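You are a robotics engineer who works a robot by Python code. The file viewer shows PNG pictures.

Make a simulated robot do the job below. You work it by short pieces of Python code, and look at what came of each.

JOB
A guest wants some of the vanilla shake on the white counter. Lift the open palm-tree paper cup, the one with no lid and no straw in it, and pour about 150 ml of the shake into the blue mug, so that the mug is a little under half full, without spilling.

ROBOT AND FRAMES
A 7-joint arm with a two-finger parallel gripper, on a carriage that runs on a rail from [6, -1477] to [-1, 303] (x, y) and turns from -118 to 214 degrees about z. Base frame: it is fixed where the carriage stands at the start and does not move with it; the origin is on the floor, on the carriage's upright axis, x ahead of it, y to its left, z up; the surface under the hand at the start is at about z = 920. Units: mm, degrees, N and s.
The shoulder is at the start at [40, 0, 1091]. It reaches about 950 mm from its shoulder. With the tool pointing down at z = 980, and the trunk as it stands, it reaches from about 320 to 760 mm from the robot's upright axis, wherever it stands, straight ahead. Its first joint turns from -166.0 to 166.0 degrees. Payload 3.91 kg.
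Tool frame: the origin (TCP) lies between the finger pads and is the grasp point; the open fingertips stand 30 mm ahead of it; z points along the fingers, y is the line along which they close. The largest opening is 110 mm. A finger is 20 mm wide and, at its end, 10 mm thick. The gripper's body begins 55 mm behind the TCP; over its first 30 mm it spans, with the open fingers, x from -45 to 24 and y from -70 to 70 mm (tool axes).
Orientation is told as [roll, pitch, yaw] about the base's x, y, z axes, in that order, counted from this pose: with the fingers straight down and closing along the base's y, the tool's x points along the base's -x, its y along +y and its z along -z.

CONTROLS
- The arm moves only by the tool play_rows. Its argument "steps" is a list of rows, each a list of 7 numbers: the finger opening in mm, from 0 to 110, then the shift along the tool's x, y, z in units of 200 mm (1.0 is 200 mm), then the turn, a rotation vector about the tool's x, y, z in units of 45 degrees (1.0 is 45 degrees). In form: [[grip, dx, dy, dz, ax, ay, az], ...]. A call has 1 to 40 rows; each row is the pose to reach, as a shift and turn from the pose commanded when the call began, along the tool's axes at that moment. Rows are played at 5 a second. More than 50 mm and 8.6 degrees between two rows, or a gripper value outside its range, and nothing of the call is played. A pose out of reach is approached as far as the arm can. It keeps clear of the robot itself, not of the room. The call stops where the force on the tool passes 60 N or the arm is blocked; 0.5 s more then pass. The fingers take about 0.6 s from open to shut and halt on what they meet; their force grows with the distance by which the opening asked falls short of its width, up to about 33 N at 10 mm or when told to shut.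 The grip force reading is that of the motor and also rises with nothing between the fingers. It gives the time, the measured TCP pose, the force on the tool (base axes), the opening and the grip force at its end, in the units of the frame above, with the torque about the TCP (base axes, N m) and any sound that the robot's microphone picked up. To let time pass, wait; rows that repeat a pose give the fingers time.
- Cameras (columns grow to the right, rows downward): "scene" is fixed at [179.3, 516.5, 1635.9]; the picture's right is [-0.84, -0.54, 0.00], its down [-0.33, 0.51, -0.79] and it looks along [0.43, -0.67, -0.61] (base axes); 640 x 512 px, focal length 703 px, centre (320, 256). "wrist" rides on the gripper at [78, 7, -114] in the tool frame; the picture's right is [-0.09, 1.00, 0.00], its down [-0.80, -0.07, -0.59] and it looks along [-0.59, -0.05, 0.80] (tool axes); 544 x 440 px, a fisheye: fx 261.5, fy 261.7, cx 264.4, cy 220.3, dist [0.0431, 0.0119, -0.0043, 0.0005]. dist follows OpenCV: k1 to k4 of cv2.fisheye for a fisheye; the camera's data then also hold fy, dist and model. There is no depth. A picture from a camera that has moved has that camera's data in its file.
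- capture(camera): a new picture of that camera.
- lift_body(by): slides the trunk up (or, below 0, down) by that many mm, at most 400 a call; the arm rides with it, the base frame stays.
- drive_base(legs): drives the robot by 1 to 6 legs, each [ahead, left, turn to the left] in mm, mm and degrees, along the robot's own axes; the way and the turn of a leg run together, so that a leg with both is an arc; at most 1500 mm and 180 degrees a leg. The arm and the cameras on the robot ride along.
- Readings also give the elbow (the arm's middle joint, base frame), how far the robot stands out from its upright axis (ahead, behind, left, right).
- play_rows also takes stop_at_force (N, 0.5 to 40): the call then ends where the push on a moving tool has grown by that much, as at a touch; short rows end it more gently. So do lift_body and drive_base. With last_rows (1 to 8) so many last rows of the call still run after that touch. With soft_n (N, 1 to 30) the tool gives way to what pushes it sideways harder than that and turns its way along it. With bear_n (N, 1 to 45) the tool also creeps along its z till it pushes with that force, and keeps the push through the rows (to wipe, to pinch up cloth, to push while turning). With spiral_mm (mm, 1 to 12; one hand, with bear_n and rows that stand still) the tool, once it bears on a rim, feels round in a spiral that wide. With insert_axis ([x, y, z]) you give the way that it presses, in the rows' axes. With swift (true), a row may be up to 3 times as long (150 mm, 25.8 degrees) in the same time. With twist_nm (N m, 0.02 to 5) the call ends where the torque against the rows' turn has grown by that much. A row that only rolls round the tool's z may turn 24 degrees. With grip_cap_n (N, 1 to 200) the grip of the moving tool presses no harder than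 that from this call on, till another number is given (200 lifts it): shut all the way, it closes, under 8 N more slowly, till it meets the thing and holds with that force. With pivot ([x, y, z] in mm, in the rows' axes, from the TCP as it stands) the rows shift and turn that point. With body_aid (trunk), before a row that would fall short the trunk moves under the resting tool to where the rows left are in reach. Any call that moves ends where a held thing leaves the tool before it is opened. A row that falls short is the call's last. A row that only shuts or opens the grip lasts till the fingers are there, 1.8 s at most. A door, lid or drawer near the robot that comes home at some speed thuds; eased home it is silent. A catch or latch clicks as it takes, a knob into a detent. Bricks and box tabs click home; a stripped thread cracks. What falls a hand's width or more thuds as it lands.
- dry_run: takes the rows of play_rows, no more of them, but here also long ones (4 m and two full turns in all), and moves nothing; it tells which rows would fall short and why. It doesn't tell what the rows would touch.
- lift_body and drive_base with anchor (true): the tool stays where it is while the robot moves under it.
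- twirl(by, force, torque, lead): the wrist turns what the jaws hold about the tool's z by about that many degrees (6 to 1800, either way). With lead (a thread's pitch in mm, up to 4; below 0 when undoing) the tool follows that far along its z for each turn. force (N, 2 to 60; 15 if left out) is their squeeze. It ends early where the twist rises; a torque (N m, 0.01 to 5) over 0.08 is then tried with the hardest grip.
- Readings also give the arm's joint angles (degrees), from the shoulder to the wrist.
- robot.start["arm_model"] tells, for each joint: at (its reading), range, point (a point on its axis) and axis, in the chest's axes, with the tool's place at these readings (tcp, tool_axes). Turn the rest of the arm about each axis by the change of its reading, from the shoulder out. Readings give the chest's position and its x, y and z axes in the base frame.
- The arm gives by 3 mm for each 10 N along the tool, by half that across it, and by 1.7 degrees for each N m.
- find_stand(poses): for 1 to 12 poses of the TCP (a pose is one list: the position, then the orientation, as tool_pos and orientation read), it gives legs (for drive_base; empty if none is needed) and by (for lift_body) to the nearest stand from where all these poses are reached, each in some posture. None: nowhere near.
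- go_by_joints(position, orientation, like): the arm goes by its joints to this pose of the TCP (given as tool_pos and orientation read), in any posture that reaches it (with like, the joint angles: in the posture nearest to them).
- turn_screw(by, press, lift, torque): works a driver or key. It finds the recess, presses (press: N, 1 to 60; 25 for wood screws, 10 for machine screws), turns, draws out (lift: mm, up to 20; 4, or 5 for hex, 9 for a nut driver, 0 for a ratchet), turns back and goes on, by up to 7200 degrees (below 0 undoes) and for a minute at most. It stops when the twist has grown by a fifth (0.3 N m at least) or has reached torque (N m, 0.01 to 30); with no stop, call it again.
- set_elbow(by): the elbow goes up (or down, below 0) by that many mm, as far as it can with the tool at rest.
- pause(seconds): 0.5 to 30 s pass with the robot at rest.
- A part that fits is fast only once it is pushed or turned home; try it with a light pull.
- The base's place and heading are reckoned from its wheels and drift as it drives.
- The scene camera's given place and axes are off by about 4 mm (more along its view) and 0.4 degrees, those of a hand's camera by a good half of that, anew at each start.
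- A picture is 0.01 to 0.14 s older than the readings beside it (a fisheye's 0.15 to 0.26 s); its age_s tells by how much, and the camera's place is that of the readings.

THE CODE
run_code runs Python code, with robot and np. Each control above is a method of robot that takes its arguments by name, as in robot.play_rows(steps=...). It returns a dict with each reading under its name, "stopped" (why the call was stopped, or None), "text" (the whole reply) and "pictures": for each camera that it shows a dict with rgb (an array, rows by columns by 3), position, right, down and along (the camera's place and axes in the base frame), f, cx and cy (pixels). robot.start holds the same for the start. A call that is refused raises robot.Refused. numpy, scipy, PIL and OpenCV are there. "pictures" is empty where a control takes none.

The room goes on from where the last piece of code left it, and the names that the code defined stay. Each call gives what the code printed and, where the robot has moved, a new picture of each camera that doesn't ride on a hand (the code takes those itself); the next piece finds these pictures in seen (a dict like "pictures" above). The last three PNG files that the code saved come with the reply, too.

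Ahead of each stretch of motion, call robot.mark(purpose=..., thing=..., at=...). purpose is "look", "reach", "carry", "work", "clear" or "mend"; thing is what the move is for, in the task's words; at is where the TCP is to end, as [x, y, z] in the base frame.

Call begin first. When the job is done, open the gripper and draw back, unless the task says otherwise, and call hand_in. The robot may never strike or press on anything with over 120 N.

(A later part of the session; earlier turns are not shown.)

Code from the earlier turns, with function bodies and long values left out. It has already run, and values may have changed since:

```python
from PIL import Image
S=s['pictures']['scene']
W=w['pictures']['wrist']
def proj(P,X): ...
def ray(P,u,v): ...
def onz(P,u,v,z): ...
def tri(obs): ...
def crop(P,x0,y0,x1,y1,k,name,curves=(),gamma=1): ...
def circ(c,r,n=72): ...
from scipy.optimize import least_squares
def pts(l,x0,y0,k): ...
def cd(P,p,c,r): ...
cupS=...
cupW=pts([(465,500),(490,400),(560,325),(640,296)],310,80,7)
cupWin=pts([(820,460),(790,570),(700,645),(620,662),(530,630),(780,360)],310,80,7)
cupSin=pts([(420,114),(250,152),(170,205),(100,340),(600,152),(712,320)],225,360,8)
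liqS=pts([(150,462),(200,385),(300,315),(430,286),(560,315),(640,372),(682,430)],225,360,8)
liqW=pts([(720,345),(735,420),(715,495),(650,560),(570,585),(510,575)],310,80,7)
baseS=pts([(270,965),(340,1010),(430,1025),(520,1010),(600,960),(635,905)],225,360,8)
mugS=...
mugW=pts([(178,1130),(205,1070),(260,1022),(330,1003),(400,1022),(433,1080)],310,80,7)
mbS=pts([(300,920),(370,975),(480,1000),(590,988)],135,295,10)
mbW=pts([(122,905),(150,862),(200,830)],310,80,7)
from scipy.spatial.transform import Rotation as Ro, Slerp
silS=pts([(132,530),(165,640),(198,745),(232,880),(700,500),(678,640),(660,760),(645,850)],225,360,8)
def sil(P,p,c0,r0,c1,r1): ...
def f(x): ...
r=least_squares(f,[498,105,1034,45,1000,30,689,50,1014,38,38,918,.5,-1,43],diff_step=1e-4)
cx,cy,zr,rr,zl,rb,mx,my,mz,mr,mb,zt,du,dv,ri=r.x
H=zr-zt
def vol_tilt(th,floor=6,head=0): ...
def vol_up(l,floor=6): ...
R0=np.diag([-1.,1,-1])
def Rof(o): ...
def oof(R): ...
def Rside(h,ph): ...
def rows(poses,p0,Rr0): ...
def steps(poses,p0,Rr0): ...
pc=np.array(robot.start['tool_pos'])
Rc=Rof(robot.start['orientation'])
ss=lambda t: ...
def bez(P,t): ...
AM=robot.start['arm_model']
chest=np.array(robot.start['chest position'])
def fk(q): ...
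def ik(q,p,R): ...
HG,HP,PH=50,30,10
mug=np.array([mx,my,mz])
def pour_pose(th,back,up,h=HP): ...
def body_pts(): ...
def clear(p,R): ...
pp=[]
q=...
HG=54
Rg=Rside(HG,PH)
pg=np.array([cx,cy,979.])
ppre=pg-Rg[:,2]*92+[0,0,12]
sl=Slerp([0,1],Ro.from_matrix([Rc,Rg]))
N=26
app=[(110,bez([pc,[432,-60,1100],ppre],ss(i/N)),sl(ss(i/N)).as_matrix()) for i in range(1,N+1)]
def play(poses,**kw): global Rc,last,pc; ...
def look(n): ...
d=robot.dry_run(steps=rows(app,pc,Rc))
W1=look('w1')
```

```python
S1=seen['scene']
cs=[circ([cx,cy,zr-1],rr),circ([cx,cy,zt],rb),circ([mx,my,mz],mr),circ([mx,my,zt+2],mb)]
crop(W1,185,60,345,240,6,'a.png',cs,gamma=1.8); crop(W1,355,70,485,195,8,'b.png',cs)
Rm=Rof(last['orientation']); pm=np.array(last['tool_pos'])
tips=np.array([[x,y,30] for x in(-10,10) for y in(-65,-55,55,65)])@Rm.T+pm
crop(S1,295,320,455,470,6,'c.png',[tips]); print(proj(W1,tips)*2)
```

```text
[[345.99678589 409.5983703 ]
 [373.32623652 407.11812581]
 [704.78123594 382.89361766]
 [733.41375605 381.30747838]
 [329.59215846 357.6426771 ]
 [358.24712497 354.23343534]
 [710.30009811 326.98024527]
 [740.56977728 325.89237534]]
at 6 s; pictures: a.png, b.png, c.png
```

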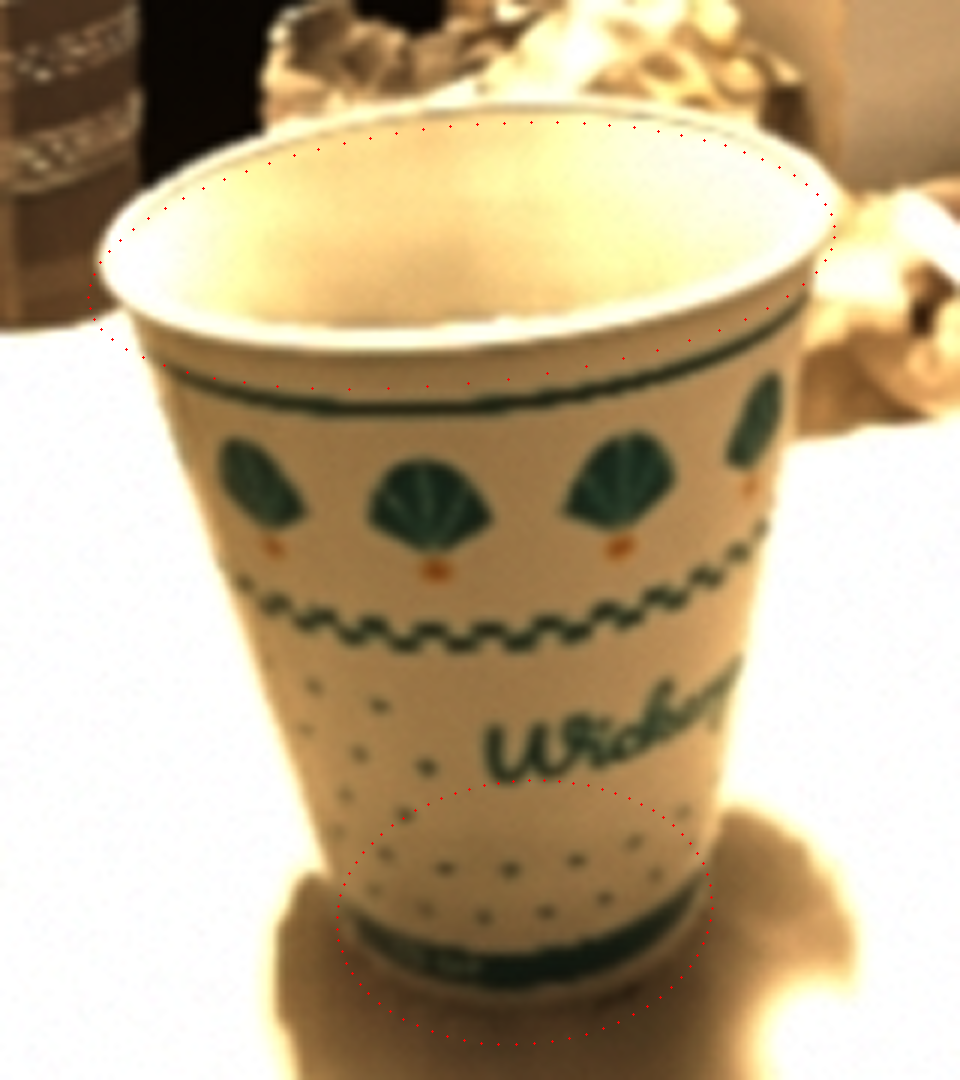

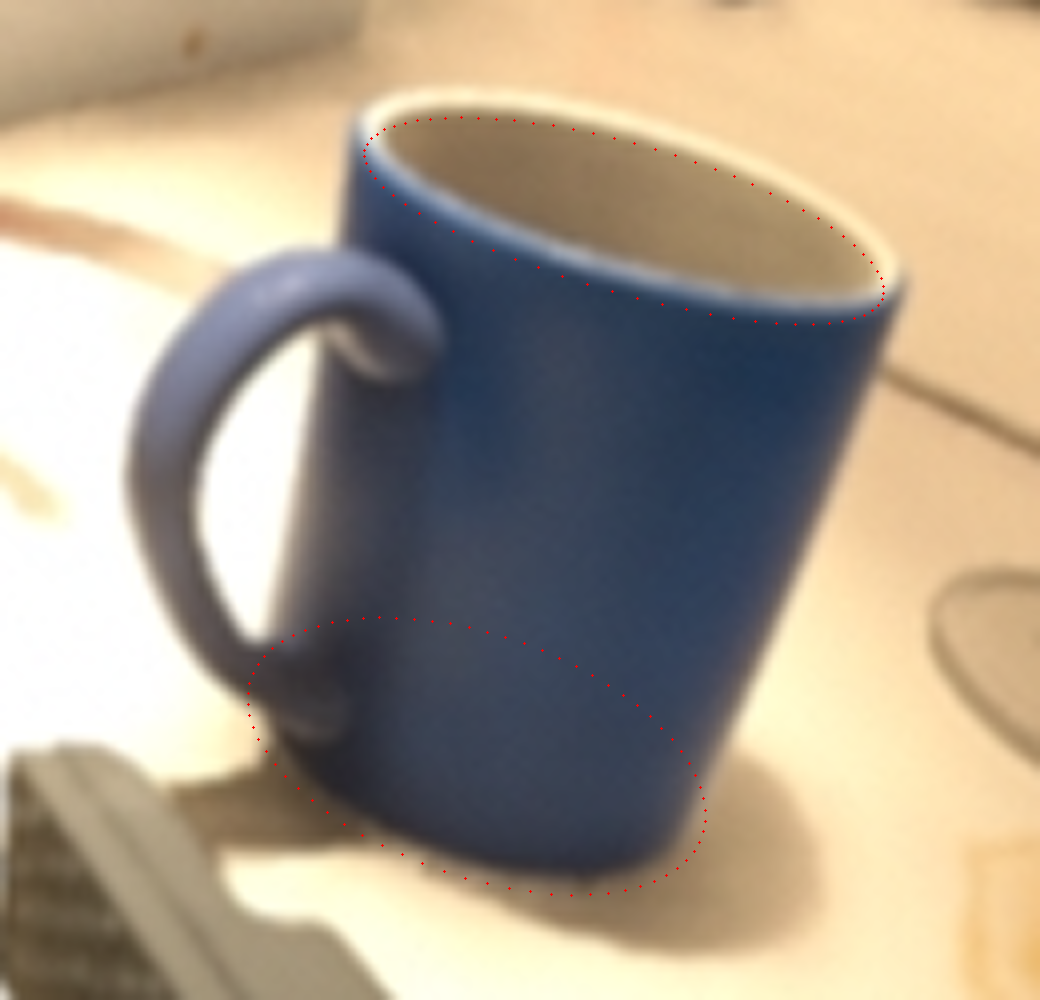

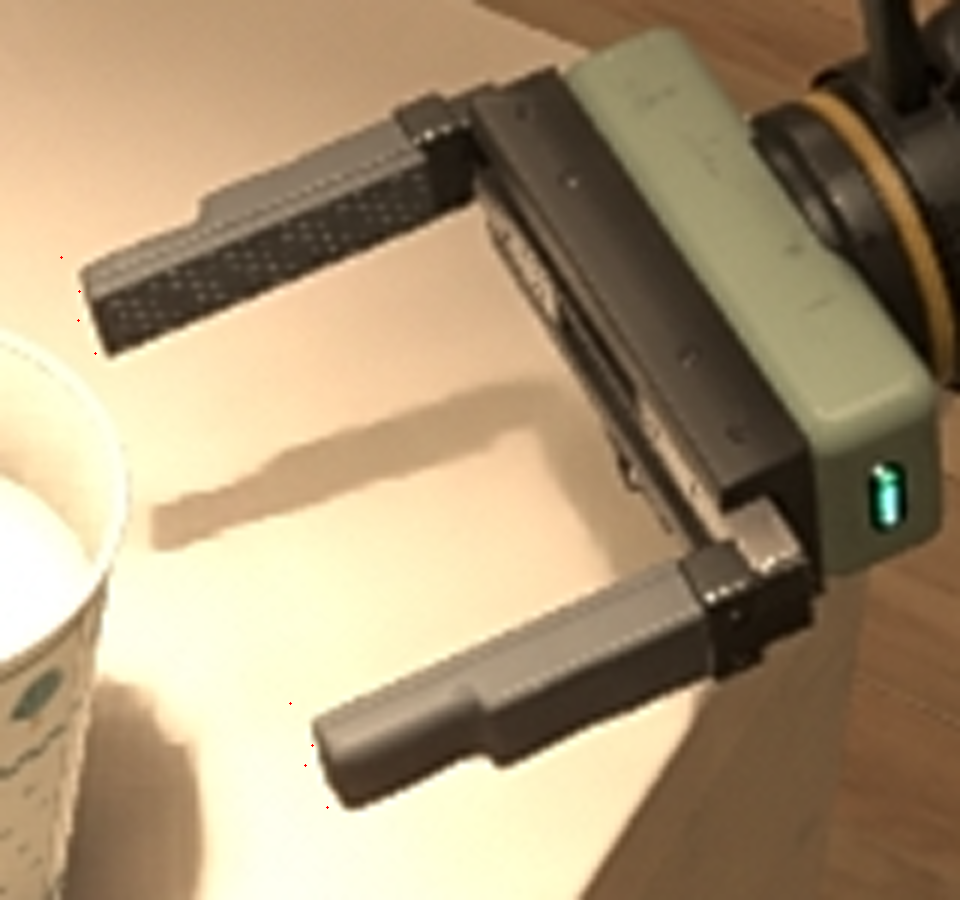

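```python
def adj(P,e):
    B=np.stack([P['right'],P['down'],P['along']],1)
    B2=B@Ro.from_rotvec(np.radians(e[3:])).as_matrix()
    Q=dict(P);Q['position']=P['position']+B@e[:3];Q['right'],Q['down'],Q['along']=B2.T
    return Q
cupW1=pts([(100,262),(135,200),(220,155),(400,110),(560,100),(720,120),(810,162),(842,205),(800,255),(700,300),(550,334),(380,348),(230,336),(140,306)],185,60,6)
baseW1=pts([(385,962),(450,992),(520,1000),(600,986),(670,945)],185,60,6)
silW1=pts([(145,360),(205,530),(265,700),(325,865),(808,320),(797,400),(752,650),(716,830)],185,60,6)
mugW1=pts([(368,130),(400,105),(480,98),(600,118),(720,158),(830,218),(890,275),(860,300),(790,305),(680,290),(560,255),(450,205),(390,165)],355,70,8)
mbW1=pts([(300,780),(380,830),(480,865),(580,878),(660,858)],355,70,8)
msW1=pts([(348,180),(315,400),(285,560),(890,330),(820,530),(745,700)],355,70,8)
msS=pts([(165,420),(215,620),(260,820),(785,330),(802,540),(815,700)],135,295,10)
tipS=pts([(99,325),(327,748)],295,320,6); tipX=np.array([[0,55,30],[0,-55,30]])@Rm.T+pm
tipW=pts([(711,355),(360,381)],0,0,2)
def f(x):
    cx,cy,zr,rr,zl,rb,mx,my,mz,mr,mb,zt,ri,mo=x[:14]
    es=x[14:20]-10;ew=x[20:26]-10
    s=adj(S,es);w=adj(W,ew);w1=adj(W1,ew)
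    rl=rb-.4+(ri-rb+.4)*(zl-zt)/(zr-zt); C=[cx,cy,zr-1]
    return np.concatenate([cd(s,cupS,C,rr),0.5*cd(w,cupW,C,rr),.6*cd(w1,cupW1,C,rr),cd(s,cupSin,C,ri),cd(w,cupWin,C,ri),cd(s,liqS,[cx,cy,zl],rl),cd(w,liqW,[cx,cy,zl],rl),cd(s,baseS,[cx,cy,zt],rb),cd(w1,baseW1,[cx,cy,zt],rb),sil(s,silS,[cx,cy,zt],rb,[cx,cy,zr],ri+.4),.6*sil(w1,silW1,[cx,cy,zt],rb,[cx,cy,zr],ri+.4),
      cd(s,mugS,[mx,my,mz],mr),cd(w,mugW,[mx,my,mz],mr),cd(w1,mugW1,[mx,my,mz],mr),cd(s,mbS,[mx,my,zt+2],mb),cd(w,mbW,[mx,my,zt+2],mb),cd(w1,mbW1,[mx,my,zt+2],mb),sil(w1,msW1,[mx,my,zt],mo,[mx,my,mz],mo),sil(s,msS,[mx,my,zt],mo,[mx,my,mz],mo),
      .4*(proj(s,tipX)-tipS).ravel(),.25*(proj(w1,tipX)-tipW).ravel(),.5*es/[3,3,5,.3,.3,.3],.5*ew/[2,2,2.5,.2,.2,.2]])
r=least_squares(f,[cx,cy,zr,rr,zl,rb,mx,my,mz,mr,mb,zt,ri,39.5]+[10]*12,diff_step=1e-4)
print(r.x[:14].round(1),(r.x[14:]-10).round(2)); print(r.fun.round(1))
cx,cy,zr,rr,zl,rb,mx,my,mz,mr,mb,zt,ri,mo=r.x[:14]; es=r.x[14:20]-10; ew=r.x[20:]-10; H=zr-zt
mug=np.array([mx,my,mz])
V0=vol_up(zl-zt,6); print(round(V0),[(t,round(V0-vol_tilt(t,6))) for t in (38,42,46,50,55,60,62,64,66,68,70)])
```

```text
[ 501.8  105.  1037.6   44.9 1002.6   30.6  688.9   49.7 1015.1   36.8
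   38.7  924.4   42.2   38.3] [-2.070e+00  2.810e+00  1.106e+01  1.200e-01 -1.000e-02  2.500e-01
  7.900e-01  1.350e+00  1.310e+00  1.000e-01 -7.000e-02 -6.500e-01]
[-0.4 -0.3  0.4  0.4  0.3  0.2  0.2  0.5  0.2  0.3 -0.5 -0.3 -0.2 -0.8
 -0.7 -0.2 -0.1 -0.5 -0.3 -0.   0.   0.   0.3 -0.4  0.2  0.1 -0.1 -0.2
  0.   0.3  0.6  0.4  0.1  0.2 -0.1  0.7  0.4 -0.3  0.2  0.5  0.4  1.2
 -0.2  0.1 -0.2 -0.5 -0.1  0.1 -0.3  0.2  0.4  0.1  0.5  0.5  0.  -0.7
 -0.4 -0.1 -0.4 -0.6 -0.3  0.6  0.8  0.8  0.7  0.6  0.4  0.1 -0.3  0.2
  0.2  0.1  0.  -0.2  0.9  0.8  0.6  0.3  0.9  1.1  0.6 -0.1 -0.1  0.2
  0.6  0.  -0.4 -0.2 -0.2  0.   0.5  0.2 -0.3 -0.1  0.5  1.2  0.5  0.1
 -0.1 -0.4 -0.6 -0.7 -0.7 -0.3  0.3  0.9 -0.2  0.1 -0.1 -0.4 -0.4  0.1
  0.2  0.6  0.1  0.1  0.4  0.6  0.3  0.1 -1.4 -1.  -0.6 -0.3  0.7  0.5
 -0.9 -1.2  0.9  1.2 -0.5  0.8 -0.1 -0.5  0.8 -0.3 -1.1  0.1  0.1 -0.6
 -0.3 -0.3 -0.1  0.5 -0.6 -0.3  0.5  1.1  0.2 -0.   0.4  0.2  0.3  0.3
  0.3 -0.2 -1.6]
274 [(38, -15), (42, 6), (46, 30), (50, 56), (55, 94), (60, 136), (62, 152), (64, 168), (66, 183), (68, 198), (70, 211)]
at 6 s; pictures: none, as the robot has not moved
```

```python
pg=np.array([cx,cy,981.])
n=9
P=[(110,pc+(pg-pc)*ss(i/n),Rg) for i in range(1,n+1)]+[(0,pg,Rg)]
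robot.mark(purpose='reach',thing='open palm-tree paper cup',at=pg.tolist())
play(P,grip_cap_n=10)
W2=look('w2')
```

```text
time: 10.3
tool_pos: [503.9, 106.0, 981.1]
orientation: [-0.1, 80.1, -126.3]
contact_force: [0.2, 1.0, 0.6]
moment: [-0.01, -0.05, 0.01]
opening: 76.6
grasp_force: 8.5
joint angles: [21.3, 38.8, 12.8, 134.4, 113.3, 69.7, 3.8]
elbow: [293.6, -89.4, 1364.8]
joints allow a turn about the tool's z of: [250.0, -180.0]
trunk travel left (down, up): [-536.0, 54.0]
robot x, y, heading: [-0.1, -2.4, -0.0]
stands out: [561.0, 209.0, 513.0, 1687.0]
chest position: [-0.2, 0.6, 1091.6]
chest axes: [[1.0, 0.0, 0.0], [0.0, 1.0, 0.0], [0.0, 0.0, 1.0]]
err [2.1 1.  0.1] [ 0.09 -0.05 -0.2 ]
at 10 s; pictures: scene, w2.png
```

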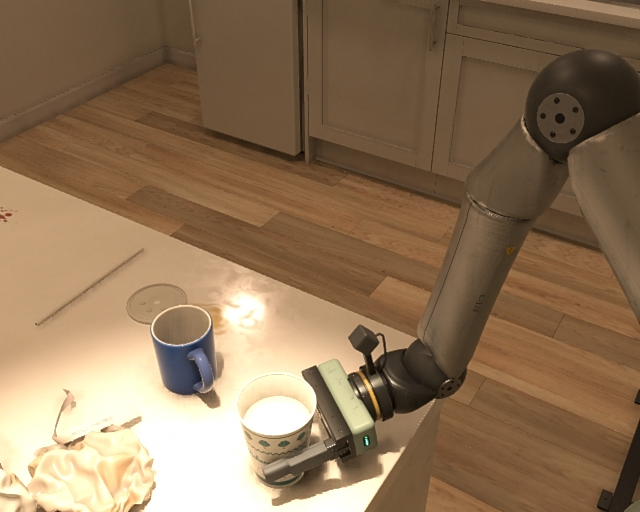

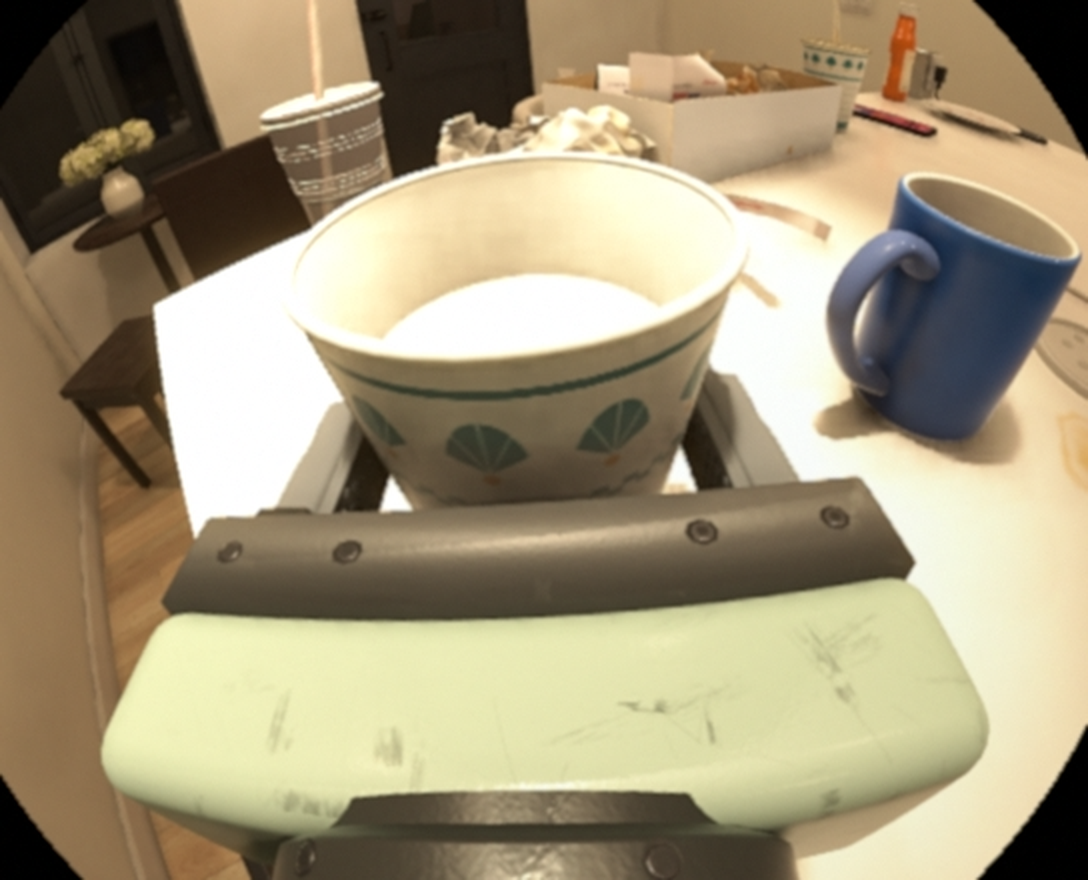

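```python
rl=rb-.4+(ri-rb+.4)*(zl-zt)/H
cs=[circ([cx,cy,zr-1],rr),circ([cx,cy,zl],rl),circ([mx,my,mz],mr),circ([mx,my,zt+2],mb)]
crop(adj(W2,ew),130,60,544,260,3,'a.png',cs,gamma=1.8)
crop(adj(seen['scene'],es),130,280,400,500,4,'b.png',cs)
pg_meas=np.array(last['tool_pos']); Rg_meas=Rof(last['orientation'])
from scipy.interpolate import PchipInterpolator as PC
TH=[0,15,30,38,45,55,63,75]
fb=PC(TH,[55,38,22,16,14,13,12,11]); fu=PC(TH,[85,70,54,46,40,33,28,24])
def PP(th): return pour_pose(th,float(fb(th)),float(fu(th)))
for th in (0,8,15,22,30,38,45,55,63,70): p,R=PP(th); print(th,p.round(),clear(p,R))
def carry(s):
    p=bez([pg,pg+[0,0,90],[540,0,1060],[610,-120,1050],PP(0)[0]+[0,-35,3],PP(0)[0]],s)
    return p,Rside(HG+(HP-HG)*ss(np.clip((s-.1)/.9,0,1)),PH)
q=last['joint angles']
for s in np.linspace(0,1,13): p,R=carry(s); q=ik(q,p,R); print(round(s,2),p.round(),clear(p,R),q.round())
```

```text
0 [ 739.  -37. 1043.] {'cup': 26.1, 'fing': 19.0, 'body': 25.5, 'cam': 124.3}
8 [ 738.  -35. 1042.] {'cup': 26.6, 'fing': 10.6, 'body': 23.9, 'cam': 116.3}
15 [ 737.  -33. 1042.] {'cup': 25.5, 'fing': 5.4, 'body': 22.0, 'cam': 109.3}
22 [ 735.  -31. 1042.] {'cup': 23.0, 'fing': 3.1, 'body': 19.2, 'cam': 102.1}
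30 [ 733.  -27. 1042.] {'cup': 19.5, 'fing': 0.5, 'body': 16.1, 'cam': 94.3}
38 [ 732.  -25. 1044.] {'cup': 17.0, 'fing': -1.0, 'body': 12.8, 'cam': 87.4}
45 [ 732.  -25. 1047.] {'cup': 17.1, 'fing': -0.8, 'body': 11.1, 'cam': 82.8}
55 [ 731.  -24. 1052.] {'cup': 18.1, 'fing': 4.2, 'body': 12.2, 'cam': 77.4}
63 [ 730.  -22. 1057.] {'cup': 18.4, 'fing': 7.7, 'body': 13.5, 'cam': 73.2}
70 [ 729.  -19. 1063.] {'cup': 19.9, 'fing': 10.5, 'body': 15.0, 'cam': 70.7}
0.0 [502. 105. 981.] {'cup': 112.2, 'fing': 98.1, 'body': 118.6, 'cam': 176.6} [ 21.  39.  13. 135. 113.  70.   4.]
0.08 [ 504.   98. 1012.] {'cup': 113.2, 'fing': 93.3, 'body': 120.4, 'cam': 183.9} [ 22.  33.  13. 135. 111.  69.   9.]
0.17 [ 512.   80. 1032.] {'cup': 104.0, 'fing': 82.1, 'body': 121.9, 'cam': 189.4} [ 24.  31.  12. 133. 108.  68.  14.]
0.25 [ 525.   55. 1045.] {'cup': 89.9, 'fing': 68.9, 'body': 125.9, 'cam': 193.6} [ 26.  30.  11. 131. 105.  69.  18.]
0.33 [ 543.   26. 1051.] {'cup': 74.8, 'fing': 60.1, 'body': 133.9, 'cam': 197.0} [ 28.  30.  10. 128. 104.  69.  21.]
0.42 [ 565.   -4. 1053.] {'cup': 61.8, 'fing': 60.3, 'body': 143.7, 'cam': 199.9} [ 29.  31.   9. 123. 104.  68.  24.]
0.5 [ 592.  -30. 1053.] {'cup': 52.8, 'fing': 65.7, 'body': 145.6, 'cam': 200.6} [ 29.  33.   8. 119. 104.  67.  26.]
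0.58 [ 622.  -51. 1052.] {'cup': 47.9, 'fing': 53.5, 'body': 136.7, 'cam': 192.8} [ 29.  36.   7. 114. 106.  65.  28.]
0.67 [ 653.  -63. 1050.] {'cup': 45.4, 'fing': 37.5, 'body': 117.5, 'cam': 181.0} [ 28.  38.   7. 109. 109.  62.  29.]
0.75 [ 684.  -67. 1048.] {'cup': 43.6, 'fing': 27.6, 'body': 92.1, 'cam': 166.9} [ 27.  40.   8. 105. 112.  59.  30.]
0.83 [ 711.  -63. 1046.] {'cup': 40.9, 'fing': 24.5, 'body': 66.4, 'cam': 151.4} [ 25.  42.   8. 101. 115.  55.  30.]
0.92 [ 731.  -51. 1045.] {'cup': 35.8, 'fing': 24.4, 'body': 42.7, 'cam': 136.4} [ 23.  44.   9.  99. 118.  53.  30.]
1.0 [ 739.  -37. 1043.] {'cup': 26.1, 'fing': 19.0, 'body': 25.5, 'cam': 124.3} [ 22.  44.   9.  98. 120.  51.  29.]
at 10 s; pictures: a.png, b.png
```

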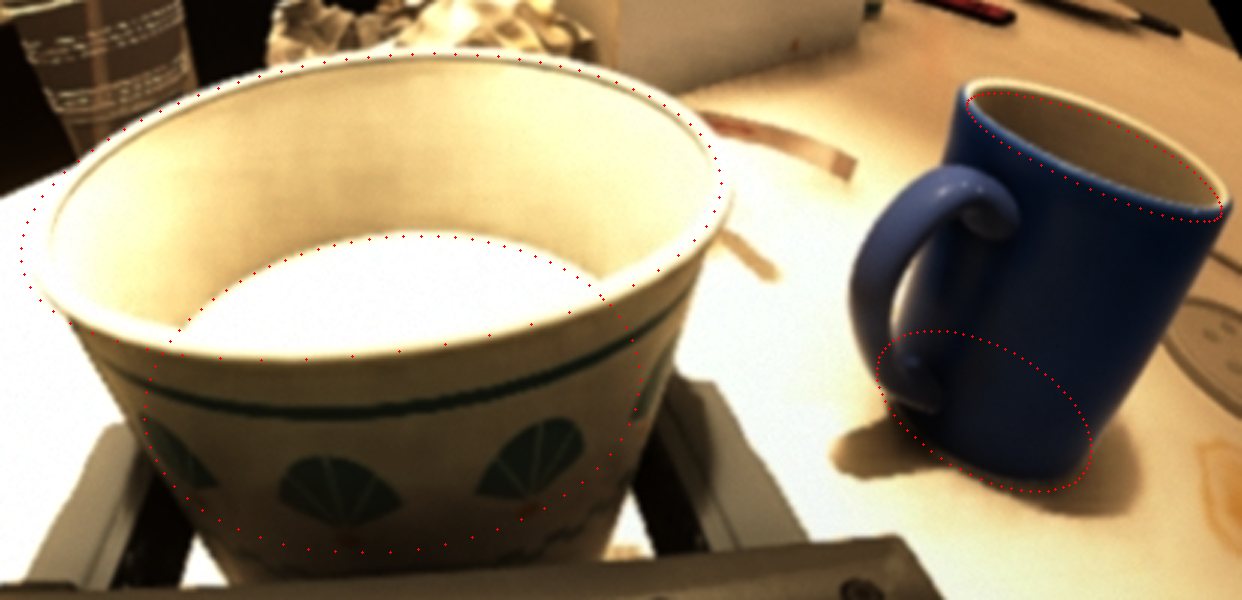

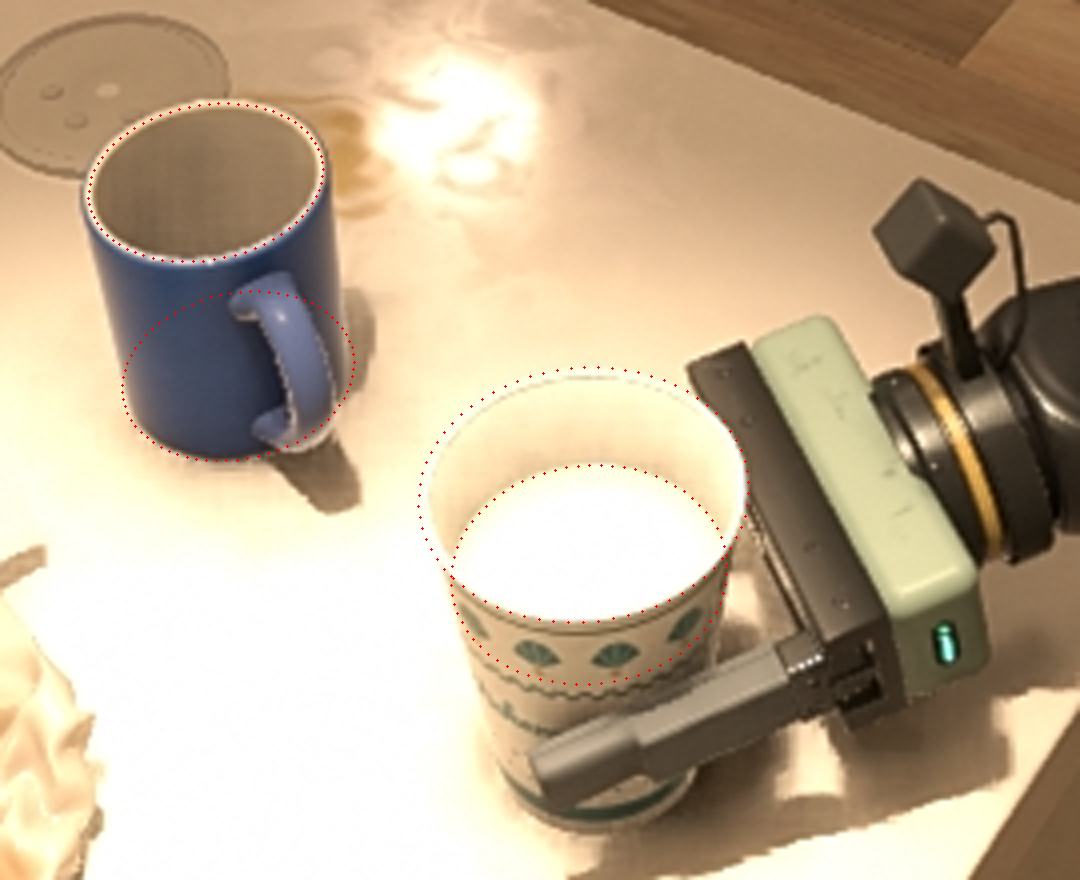

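```python
mug=np.array([mx,my,1017.])
fb=PC(TH,[58,44,29,22,19,17,16,14]); fu=PC(TH,[94,80,64,55,48,39,33,26])
for th in (0,8,15,22,30,38,45,55,63,70): p,R=PP(th); print(th,p.round(),clear(p,R))
def tiltR(th,h):
    a=np.array([np.cos(np.radians(h)),np.sin(np.radians(h)),0])
    return Ro.from_rotvec(-a*np.radians(th)).as_matrix()@Rside(h,PH)
T0=20
def carry(s):
    e=PP(T0)[0]
    p=bez([pg,pg+[0,0,95],[540,0,1065],[610,-120,1058],e+[0,-40,3],e],s)
    return p,tiltR(T0*np.clip((s-.6)/.4,0,1)**2,HG+(HP-HG)*ss(np.clip((s-.1)/.9,0,1)))
n=26
P=[(0,)+carry(ss(i/n)) for i in range(1,n+1)]
mc=min(min(clear(p,R).values()) for g,p,R in P); print(steps(P,pc,Rc),mc)
assert mc>7
robot.mark(purpose='carry',thing='open palm-tree paper cup',at=P[-1][1].tolist())
play(P)
r0=robot.pause(seconds=1.0); print(r0['contact_force'],r0['moment'])
W3=look('w3')
```

```text
0 [ 740.  -39. 1054.] {'cup': 30.1, 'fing': 28.4, 'body': 28.1, 'cam': 132.7}
8 [ 740.  -39. 1054.] {'cup': 33.7, 'fing': 21.4, 'body': 28.1, 'cam': 126.0}
15 [ 740.  -39. 1054.] {'cup': 34.7, 'fing': 16.7, 'body': 27.1, 'cam': 119.6}
22 [ 739.  -37. 1054.] {'cup': 33.8, 'fing': 13.5, 'body': 25.3, 'cam': 112.6}
30 [ 737.  -34. 1054.] {'cup': 31.0, 'fing': 11.4, 'body': 21.9, 'cam': 104.3}
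38 [ 735.  -30. 1055.] {'cup': 27.6, 'fing': 8.8, 'body': 18.0, 'cam': 96.1}
45 [ 734.  -29. 1057.] {'cup': 26.4, 'fing': 8.2, 'body': 15.5, 'cam': 90.2}
55 [ 733.  -27. 1060.] {'cup': 25.3, 'fing': 9.0, 'body': 13.5, 'cam': 82.8}
63 [ 732.  -25. 1064.] {'cup': 24.5, 'fing': 12.0, 'body': 15.1, 'cam': 77.6}
70 [ 731.  -23. 1068.] {'cup': 24.0, 'fing': 14.3, 'body': 16.6, 'cam': 73.6}
(np.float64(26.000200436970125), np.float64(2.816951931502716)) 14.2
time: 16.1
tool_pos: [739.5, -35.7, 1053.4]
orientation: [64.8, 67.5, -87.0]
contact_force: [-0.2, 0.1, -2.4]
moment: [-0.01, -0.02, -0.01]
opening: 76.6
grasp_force: 9.2
joint angles: [18.6, 42.3, 6.6, 99.8, 126.5, 50.9, 6.5]
elbow: [308.9, -88.3, 1344.9]
joints allow a turn about the tool's z of: [250.0, -230.0]
trunk travel left (down, up): [-536.0, 54.0]
robot x, y, heading: [-0.1, -2.4, -0.0]
stands out: [790.0, 209.0, 513.0, 1687.0]
chest position: [-0.1, 0.6, 1091.6]
chest axes: [[1.0, 0.0, -0.0001], [0.0, 1.0, 0.0], [0.0001, 0.0, 1.0]]
err [ 0.3  1.6 -0.6] [-0.23 -0.13 -0.01]
[-0.2, -0.4, -3.2] [0.03, 0.04, 0.01]
at 17 s; pictures: scene, w3.png
```

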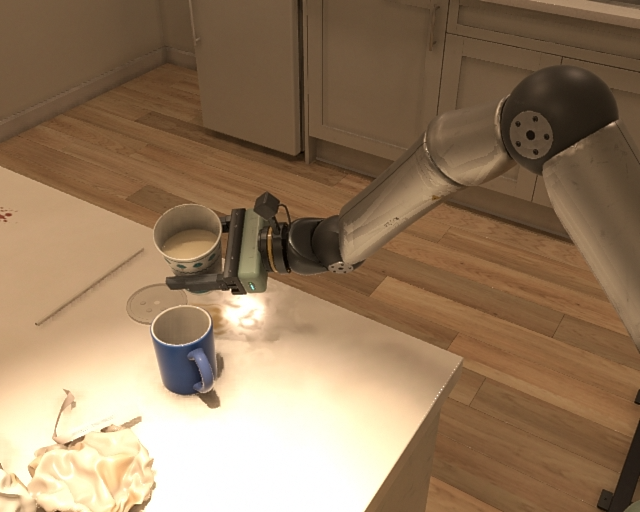

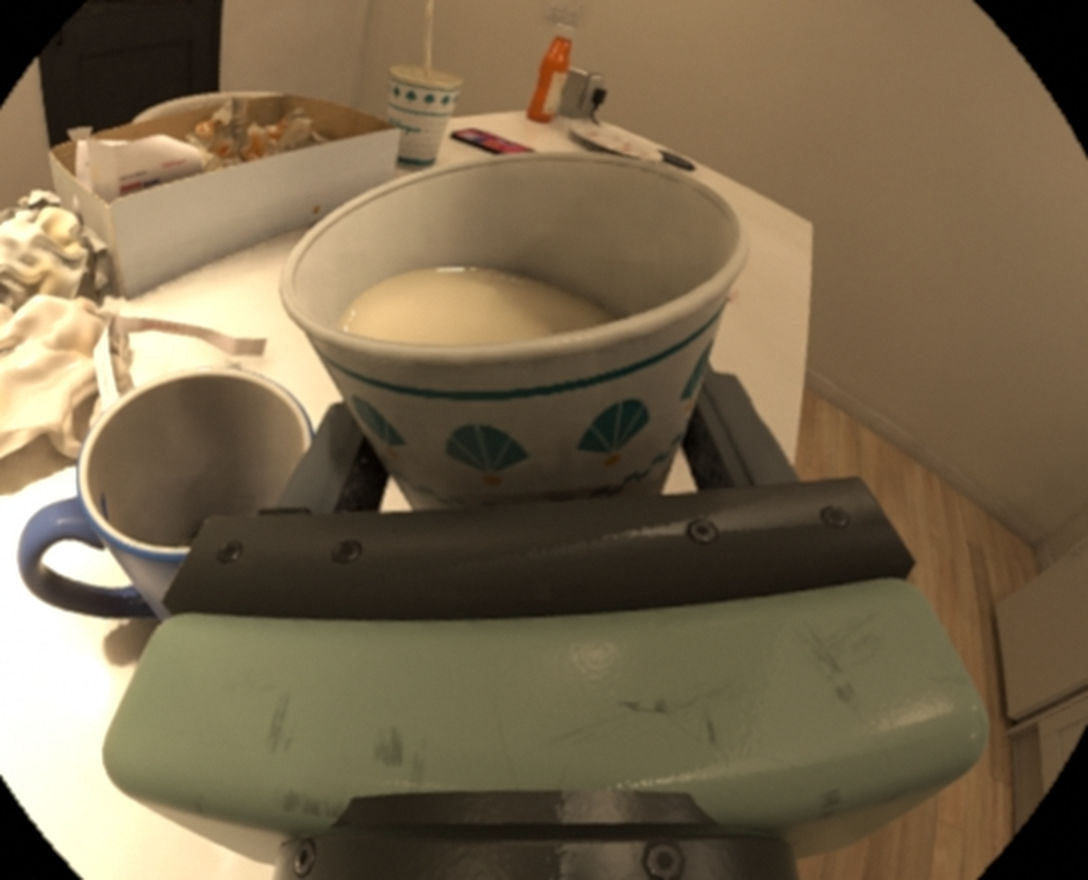

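```python
def cupX(X,rd):
    return (X-pg_meas)@Rg_meas@Rof(rd['orientation']).T+np.array(rd['tool_pos'])
cs=[cupX(circ([cx,cy,zr-1],rr),r0),circ(mug,mr),circ([mx,my,zt+2],mb)]
crop(adj(W3,ew),0,60,390,330,3,'a.png',cs)
crop(adj(seen['scene'],es),120,185,320,405,5,'b.png',cs)
p=pts([(82,470),(95,430),(130,396),(200,372),(260,380),(300,412),(100,520),(130,545),(180,552)],0,0,2)
w=adj(W3,ew)
rr_=least_squares(lambda x:cd(w,p,x,mr),mug,diff_step=1e-4); print(rr_.x,rr_.fun.round(1))
```

```text
[ 690.31851336   46.85258547 1016.87121363] [-0.2 -0.5  0.1  0.5  0.2 -0.3  0.8 -0.6  0.2]
at 17 s; pictures: a.png, b.png
```

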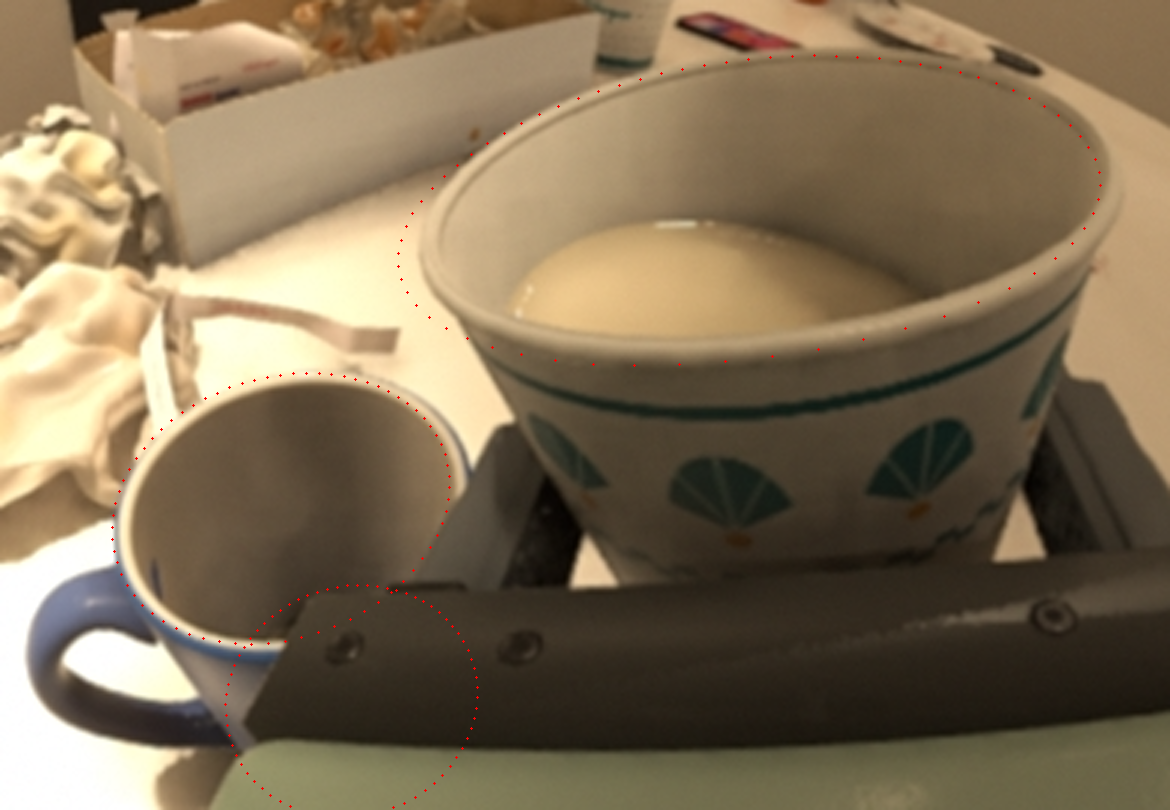

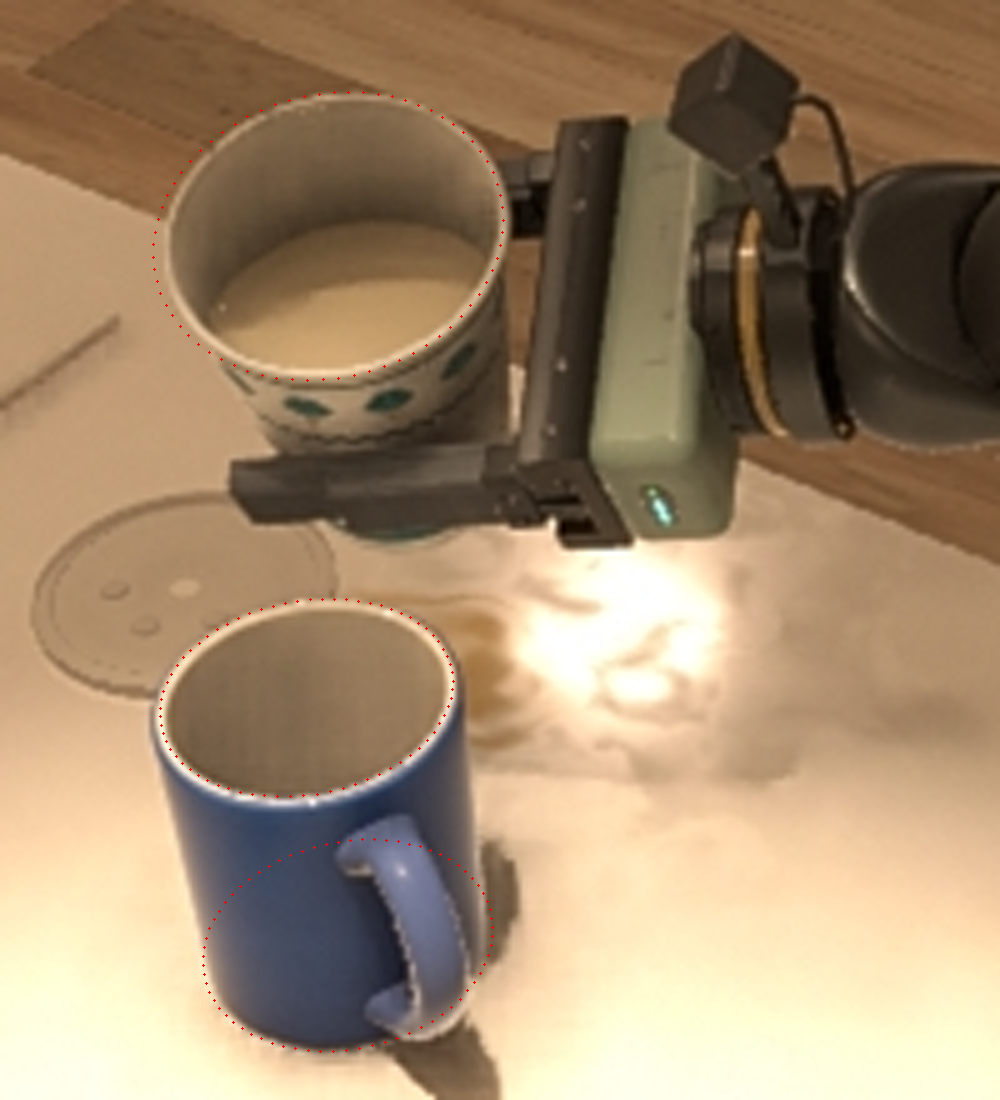

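```python
mug=np.array([689.7,48.3,1017.])
ths=[21,23,26,29,32,34.5,36.5,38,39.2,40.3,41.3,42.3,43.3,44.3,45.3,46.3,47.3,48.2,49]
P=[(0,)+PP(t) for t in ths]
robot.mark(purpose='work',thing='vanilla shake into the blue mug',at=PP(61)[0].tolist())
play(P)
W4=look('w4'); S4=robot.capture(camera='scene')['pictures']['scene']
crop(S4,120,185,320,405,5,'b.png')
```

```text
time: 21.1
tool_pos: [736.2, -29.0, 1057.8]
orientation: [81.4, 40.4, -73.1]
contact_force: [-0.1, 0.5, -2.5]
moment: [0.02, 0.0, 0.0]
opening: 76.6
grasp_force: 9.3
joint angles: [12.2, 41.3, 0.4, 103.2, 136.8, 55.2, -25.9]
elbow: [310.2, -59.9, 1354.8]
joints allow a turn about the tool's z of: [280.0, -190.0]
trunk travel left (down, up): [-536.0, 54.0]
robot x, y, heading: [-0.1, -2.4, -0.0]
stands out: [782.0, 209.0, 513.0, 1687.0]
chest position: [-0.1, 0.6, 1091.6]
chest axes: [[1.0, 0.0, -0.0001], [0.0, 1.0, 0.0], [0.0001, 0.0, 1.0]]
err [ 1.4  0.8 -0.2] [0.14 0.06 0.06]
at 21 s; pictures: scene, w4.png, b.png
```

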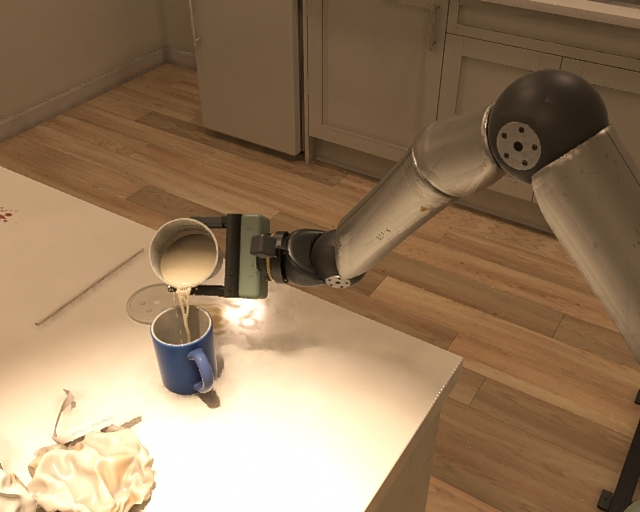

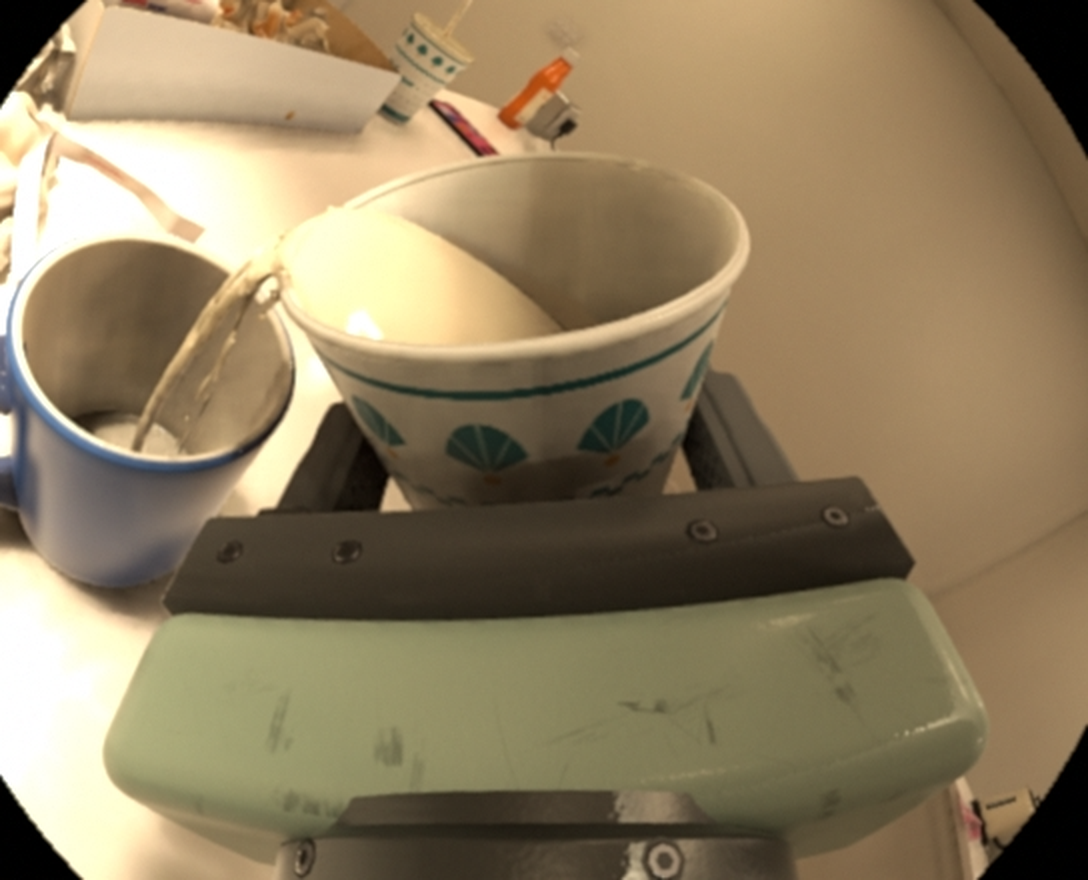

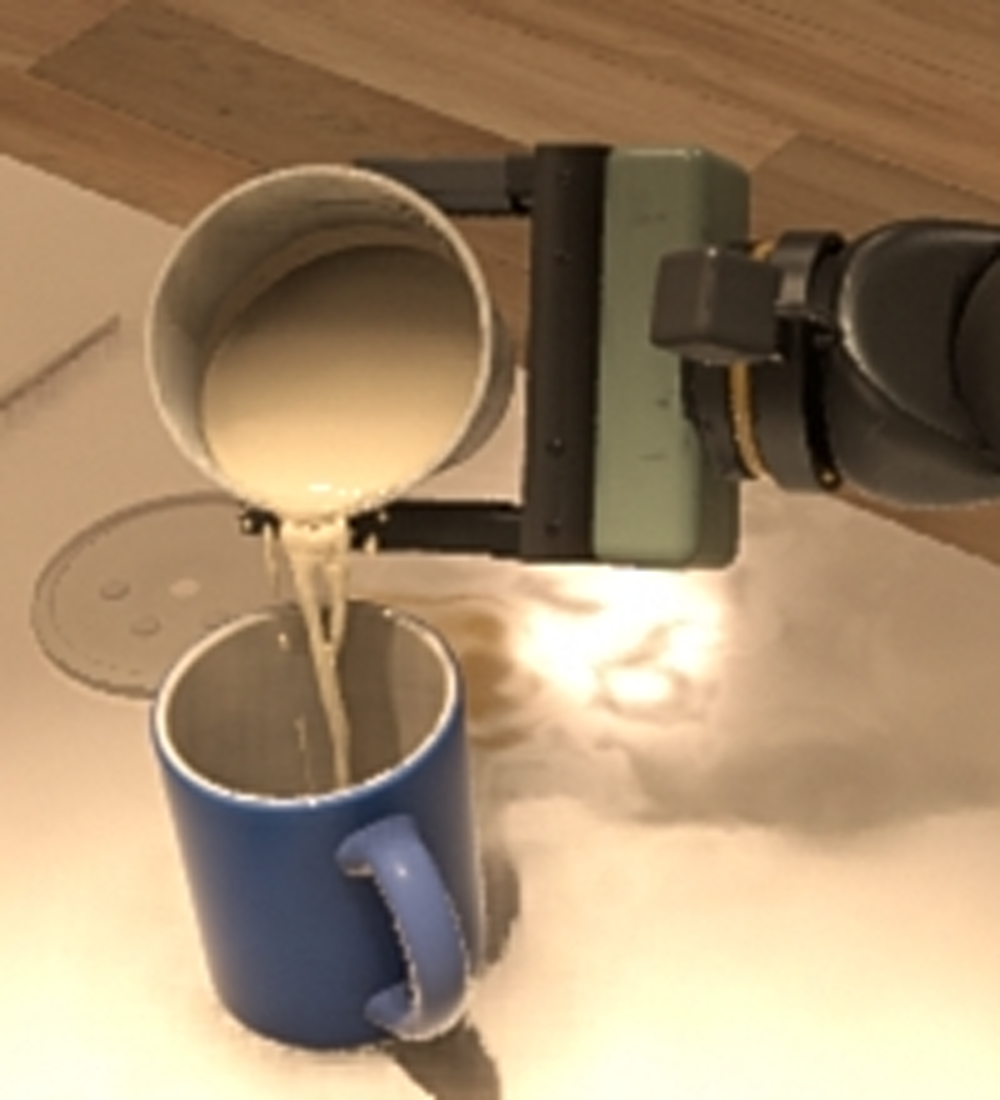

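```python
W5a=look('w5a')
b49,u49=float(fb(49)),float(fu(49))
fb=PC([0,15,30,38,49,55,63,75],[58,44,29,22,b49,14,12,11]); fu=PC([0,15,30,38,49,55,63,75],[94,80,64,55,u49,41,35,28])
print([(t,clear(*PP(t))['fing']) for t in (49,52,55,59,63,67)])
P=[(0,)+PP(t) for t in np.linspace(49,59,13)[1:]]
play(P)
W5=look('w5'); S5=robot.capture(camera='scene')['pictures']['scene']
crop(S5,120,185,320,405,5,'b.png')
```

```text
[(49, 7.9), (52, 7.7), (55, 7.7), (59, 8.1), (63, 9.0), (67, 10.3)]
time: 26.1
tool_pos: [733.4, -23.4, 1064.1]
orientation: [84.1, 30.6, -71.5]
contact_force: [0.3, 0.1, -1.9]
moment: [-0.02, -0.03, 0.02]
opening: 76.6
grasp_force: 9.2
joint angles: [9.7, 40.5, -1.7, 104.6, 140.2, 57.0, -36.8]
elbow: [312.2, -48.0, 1356.0]
joints allow a turn about the tool's z of: [290.0, -180.0]
trunk travel left (down, up): [-536.0, 54.0]
robot x, y, heading: [-0.1, -2.4, -0.0]
stands out: [776.0, 209.0, 513.0, 1687.0]
chest position: [-0.0, 0.7, 1091.6]
chest axes: [[1.0, 0.0, -0.0002], [0.0, 1.0, 0.0], [0.0002, 0.0, 1.0]]
err [ 1.5  1.4 -0.3] [ 0.13 -0.01  0.1 ]
at 26 s; pictures: scene, w5a.png, w5.png, b.png
```

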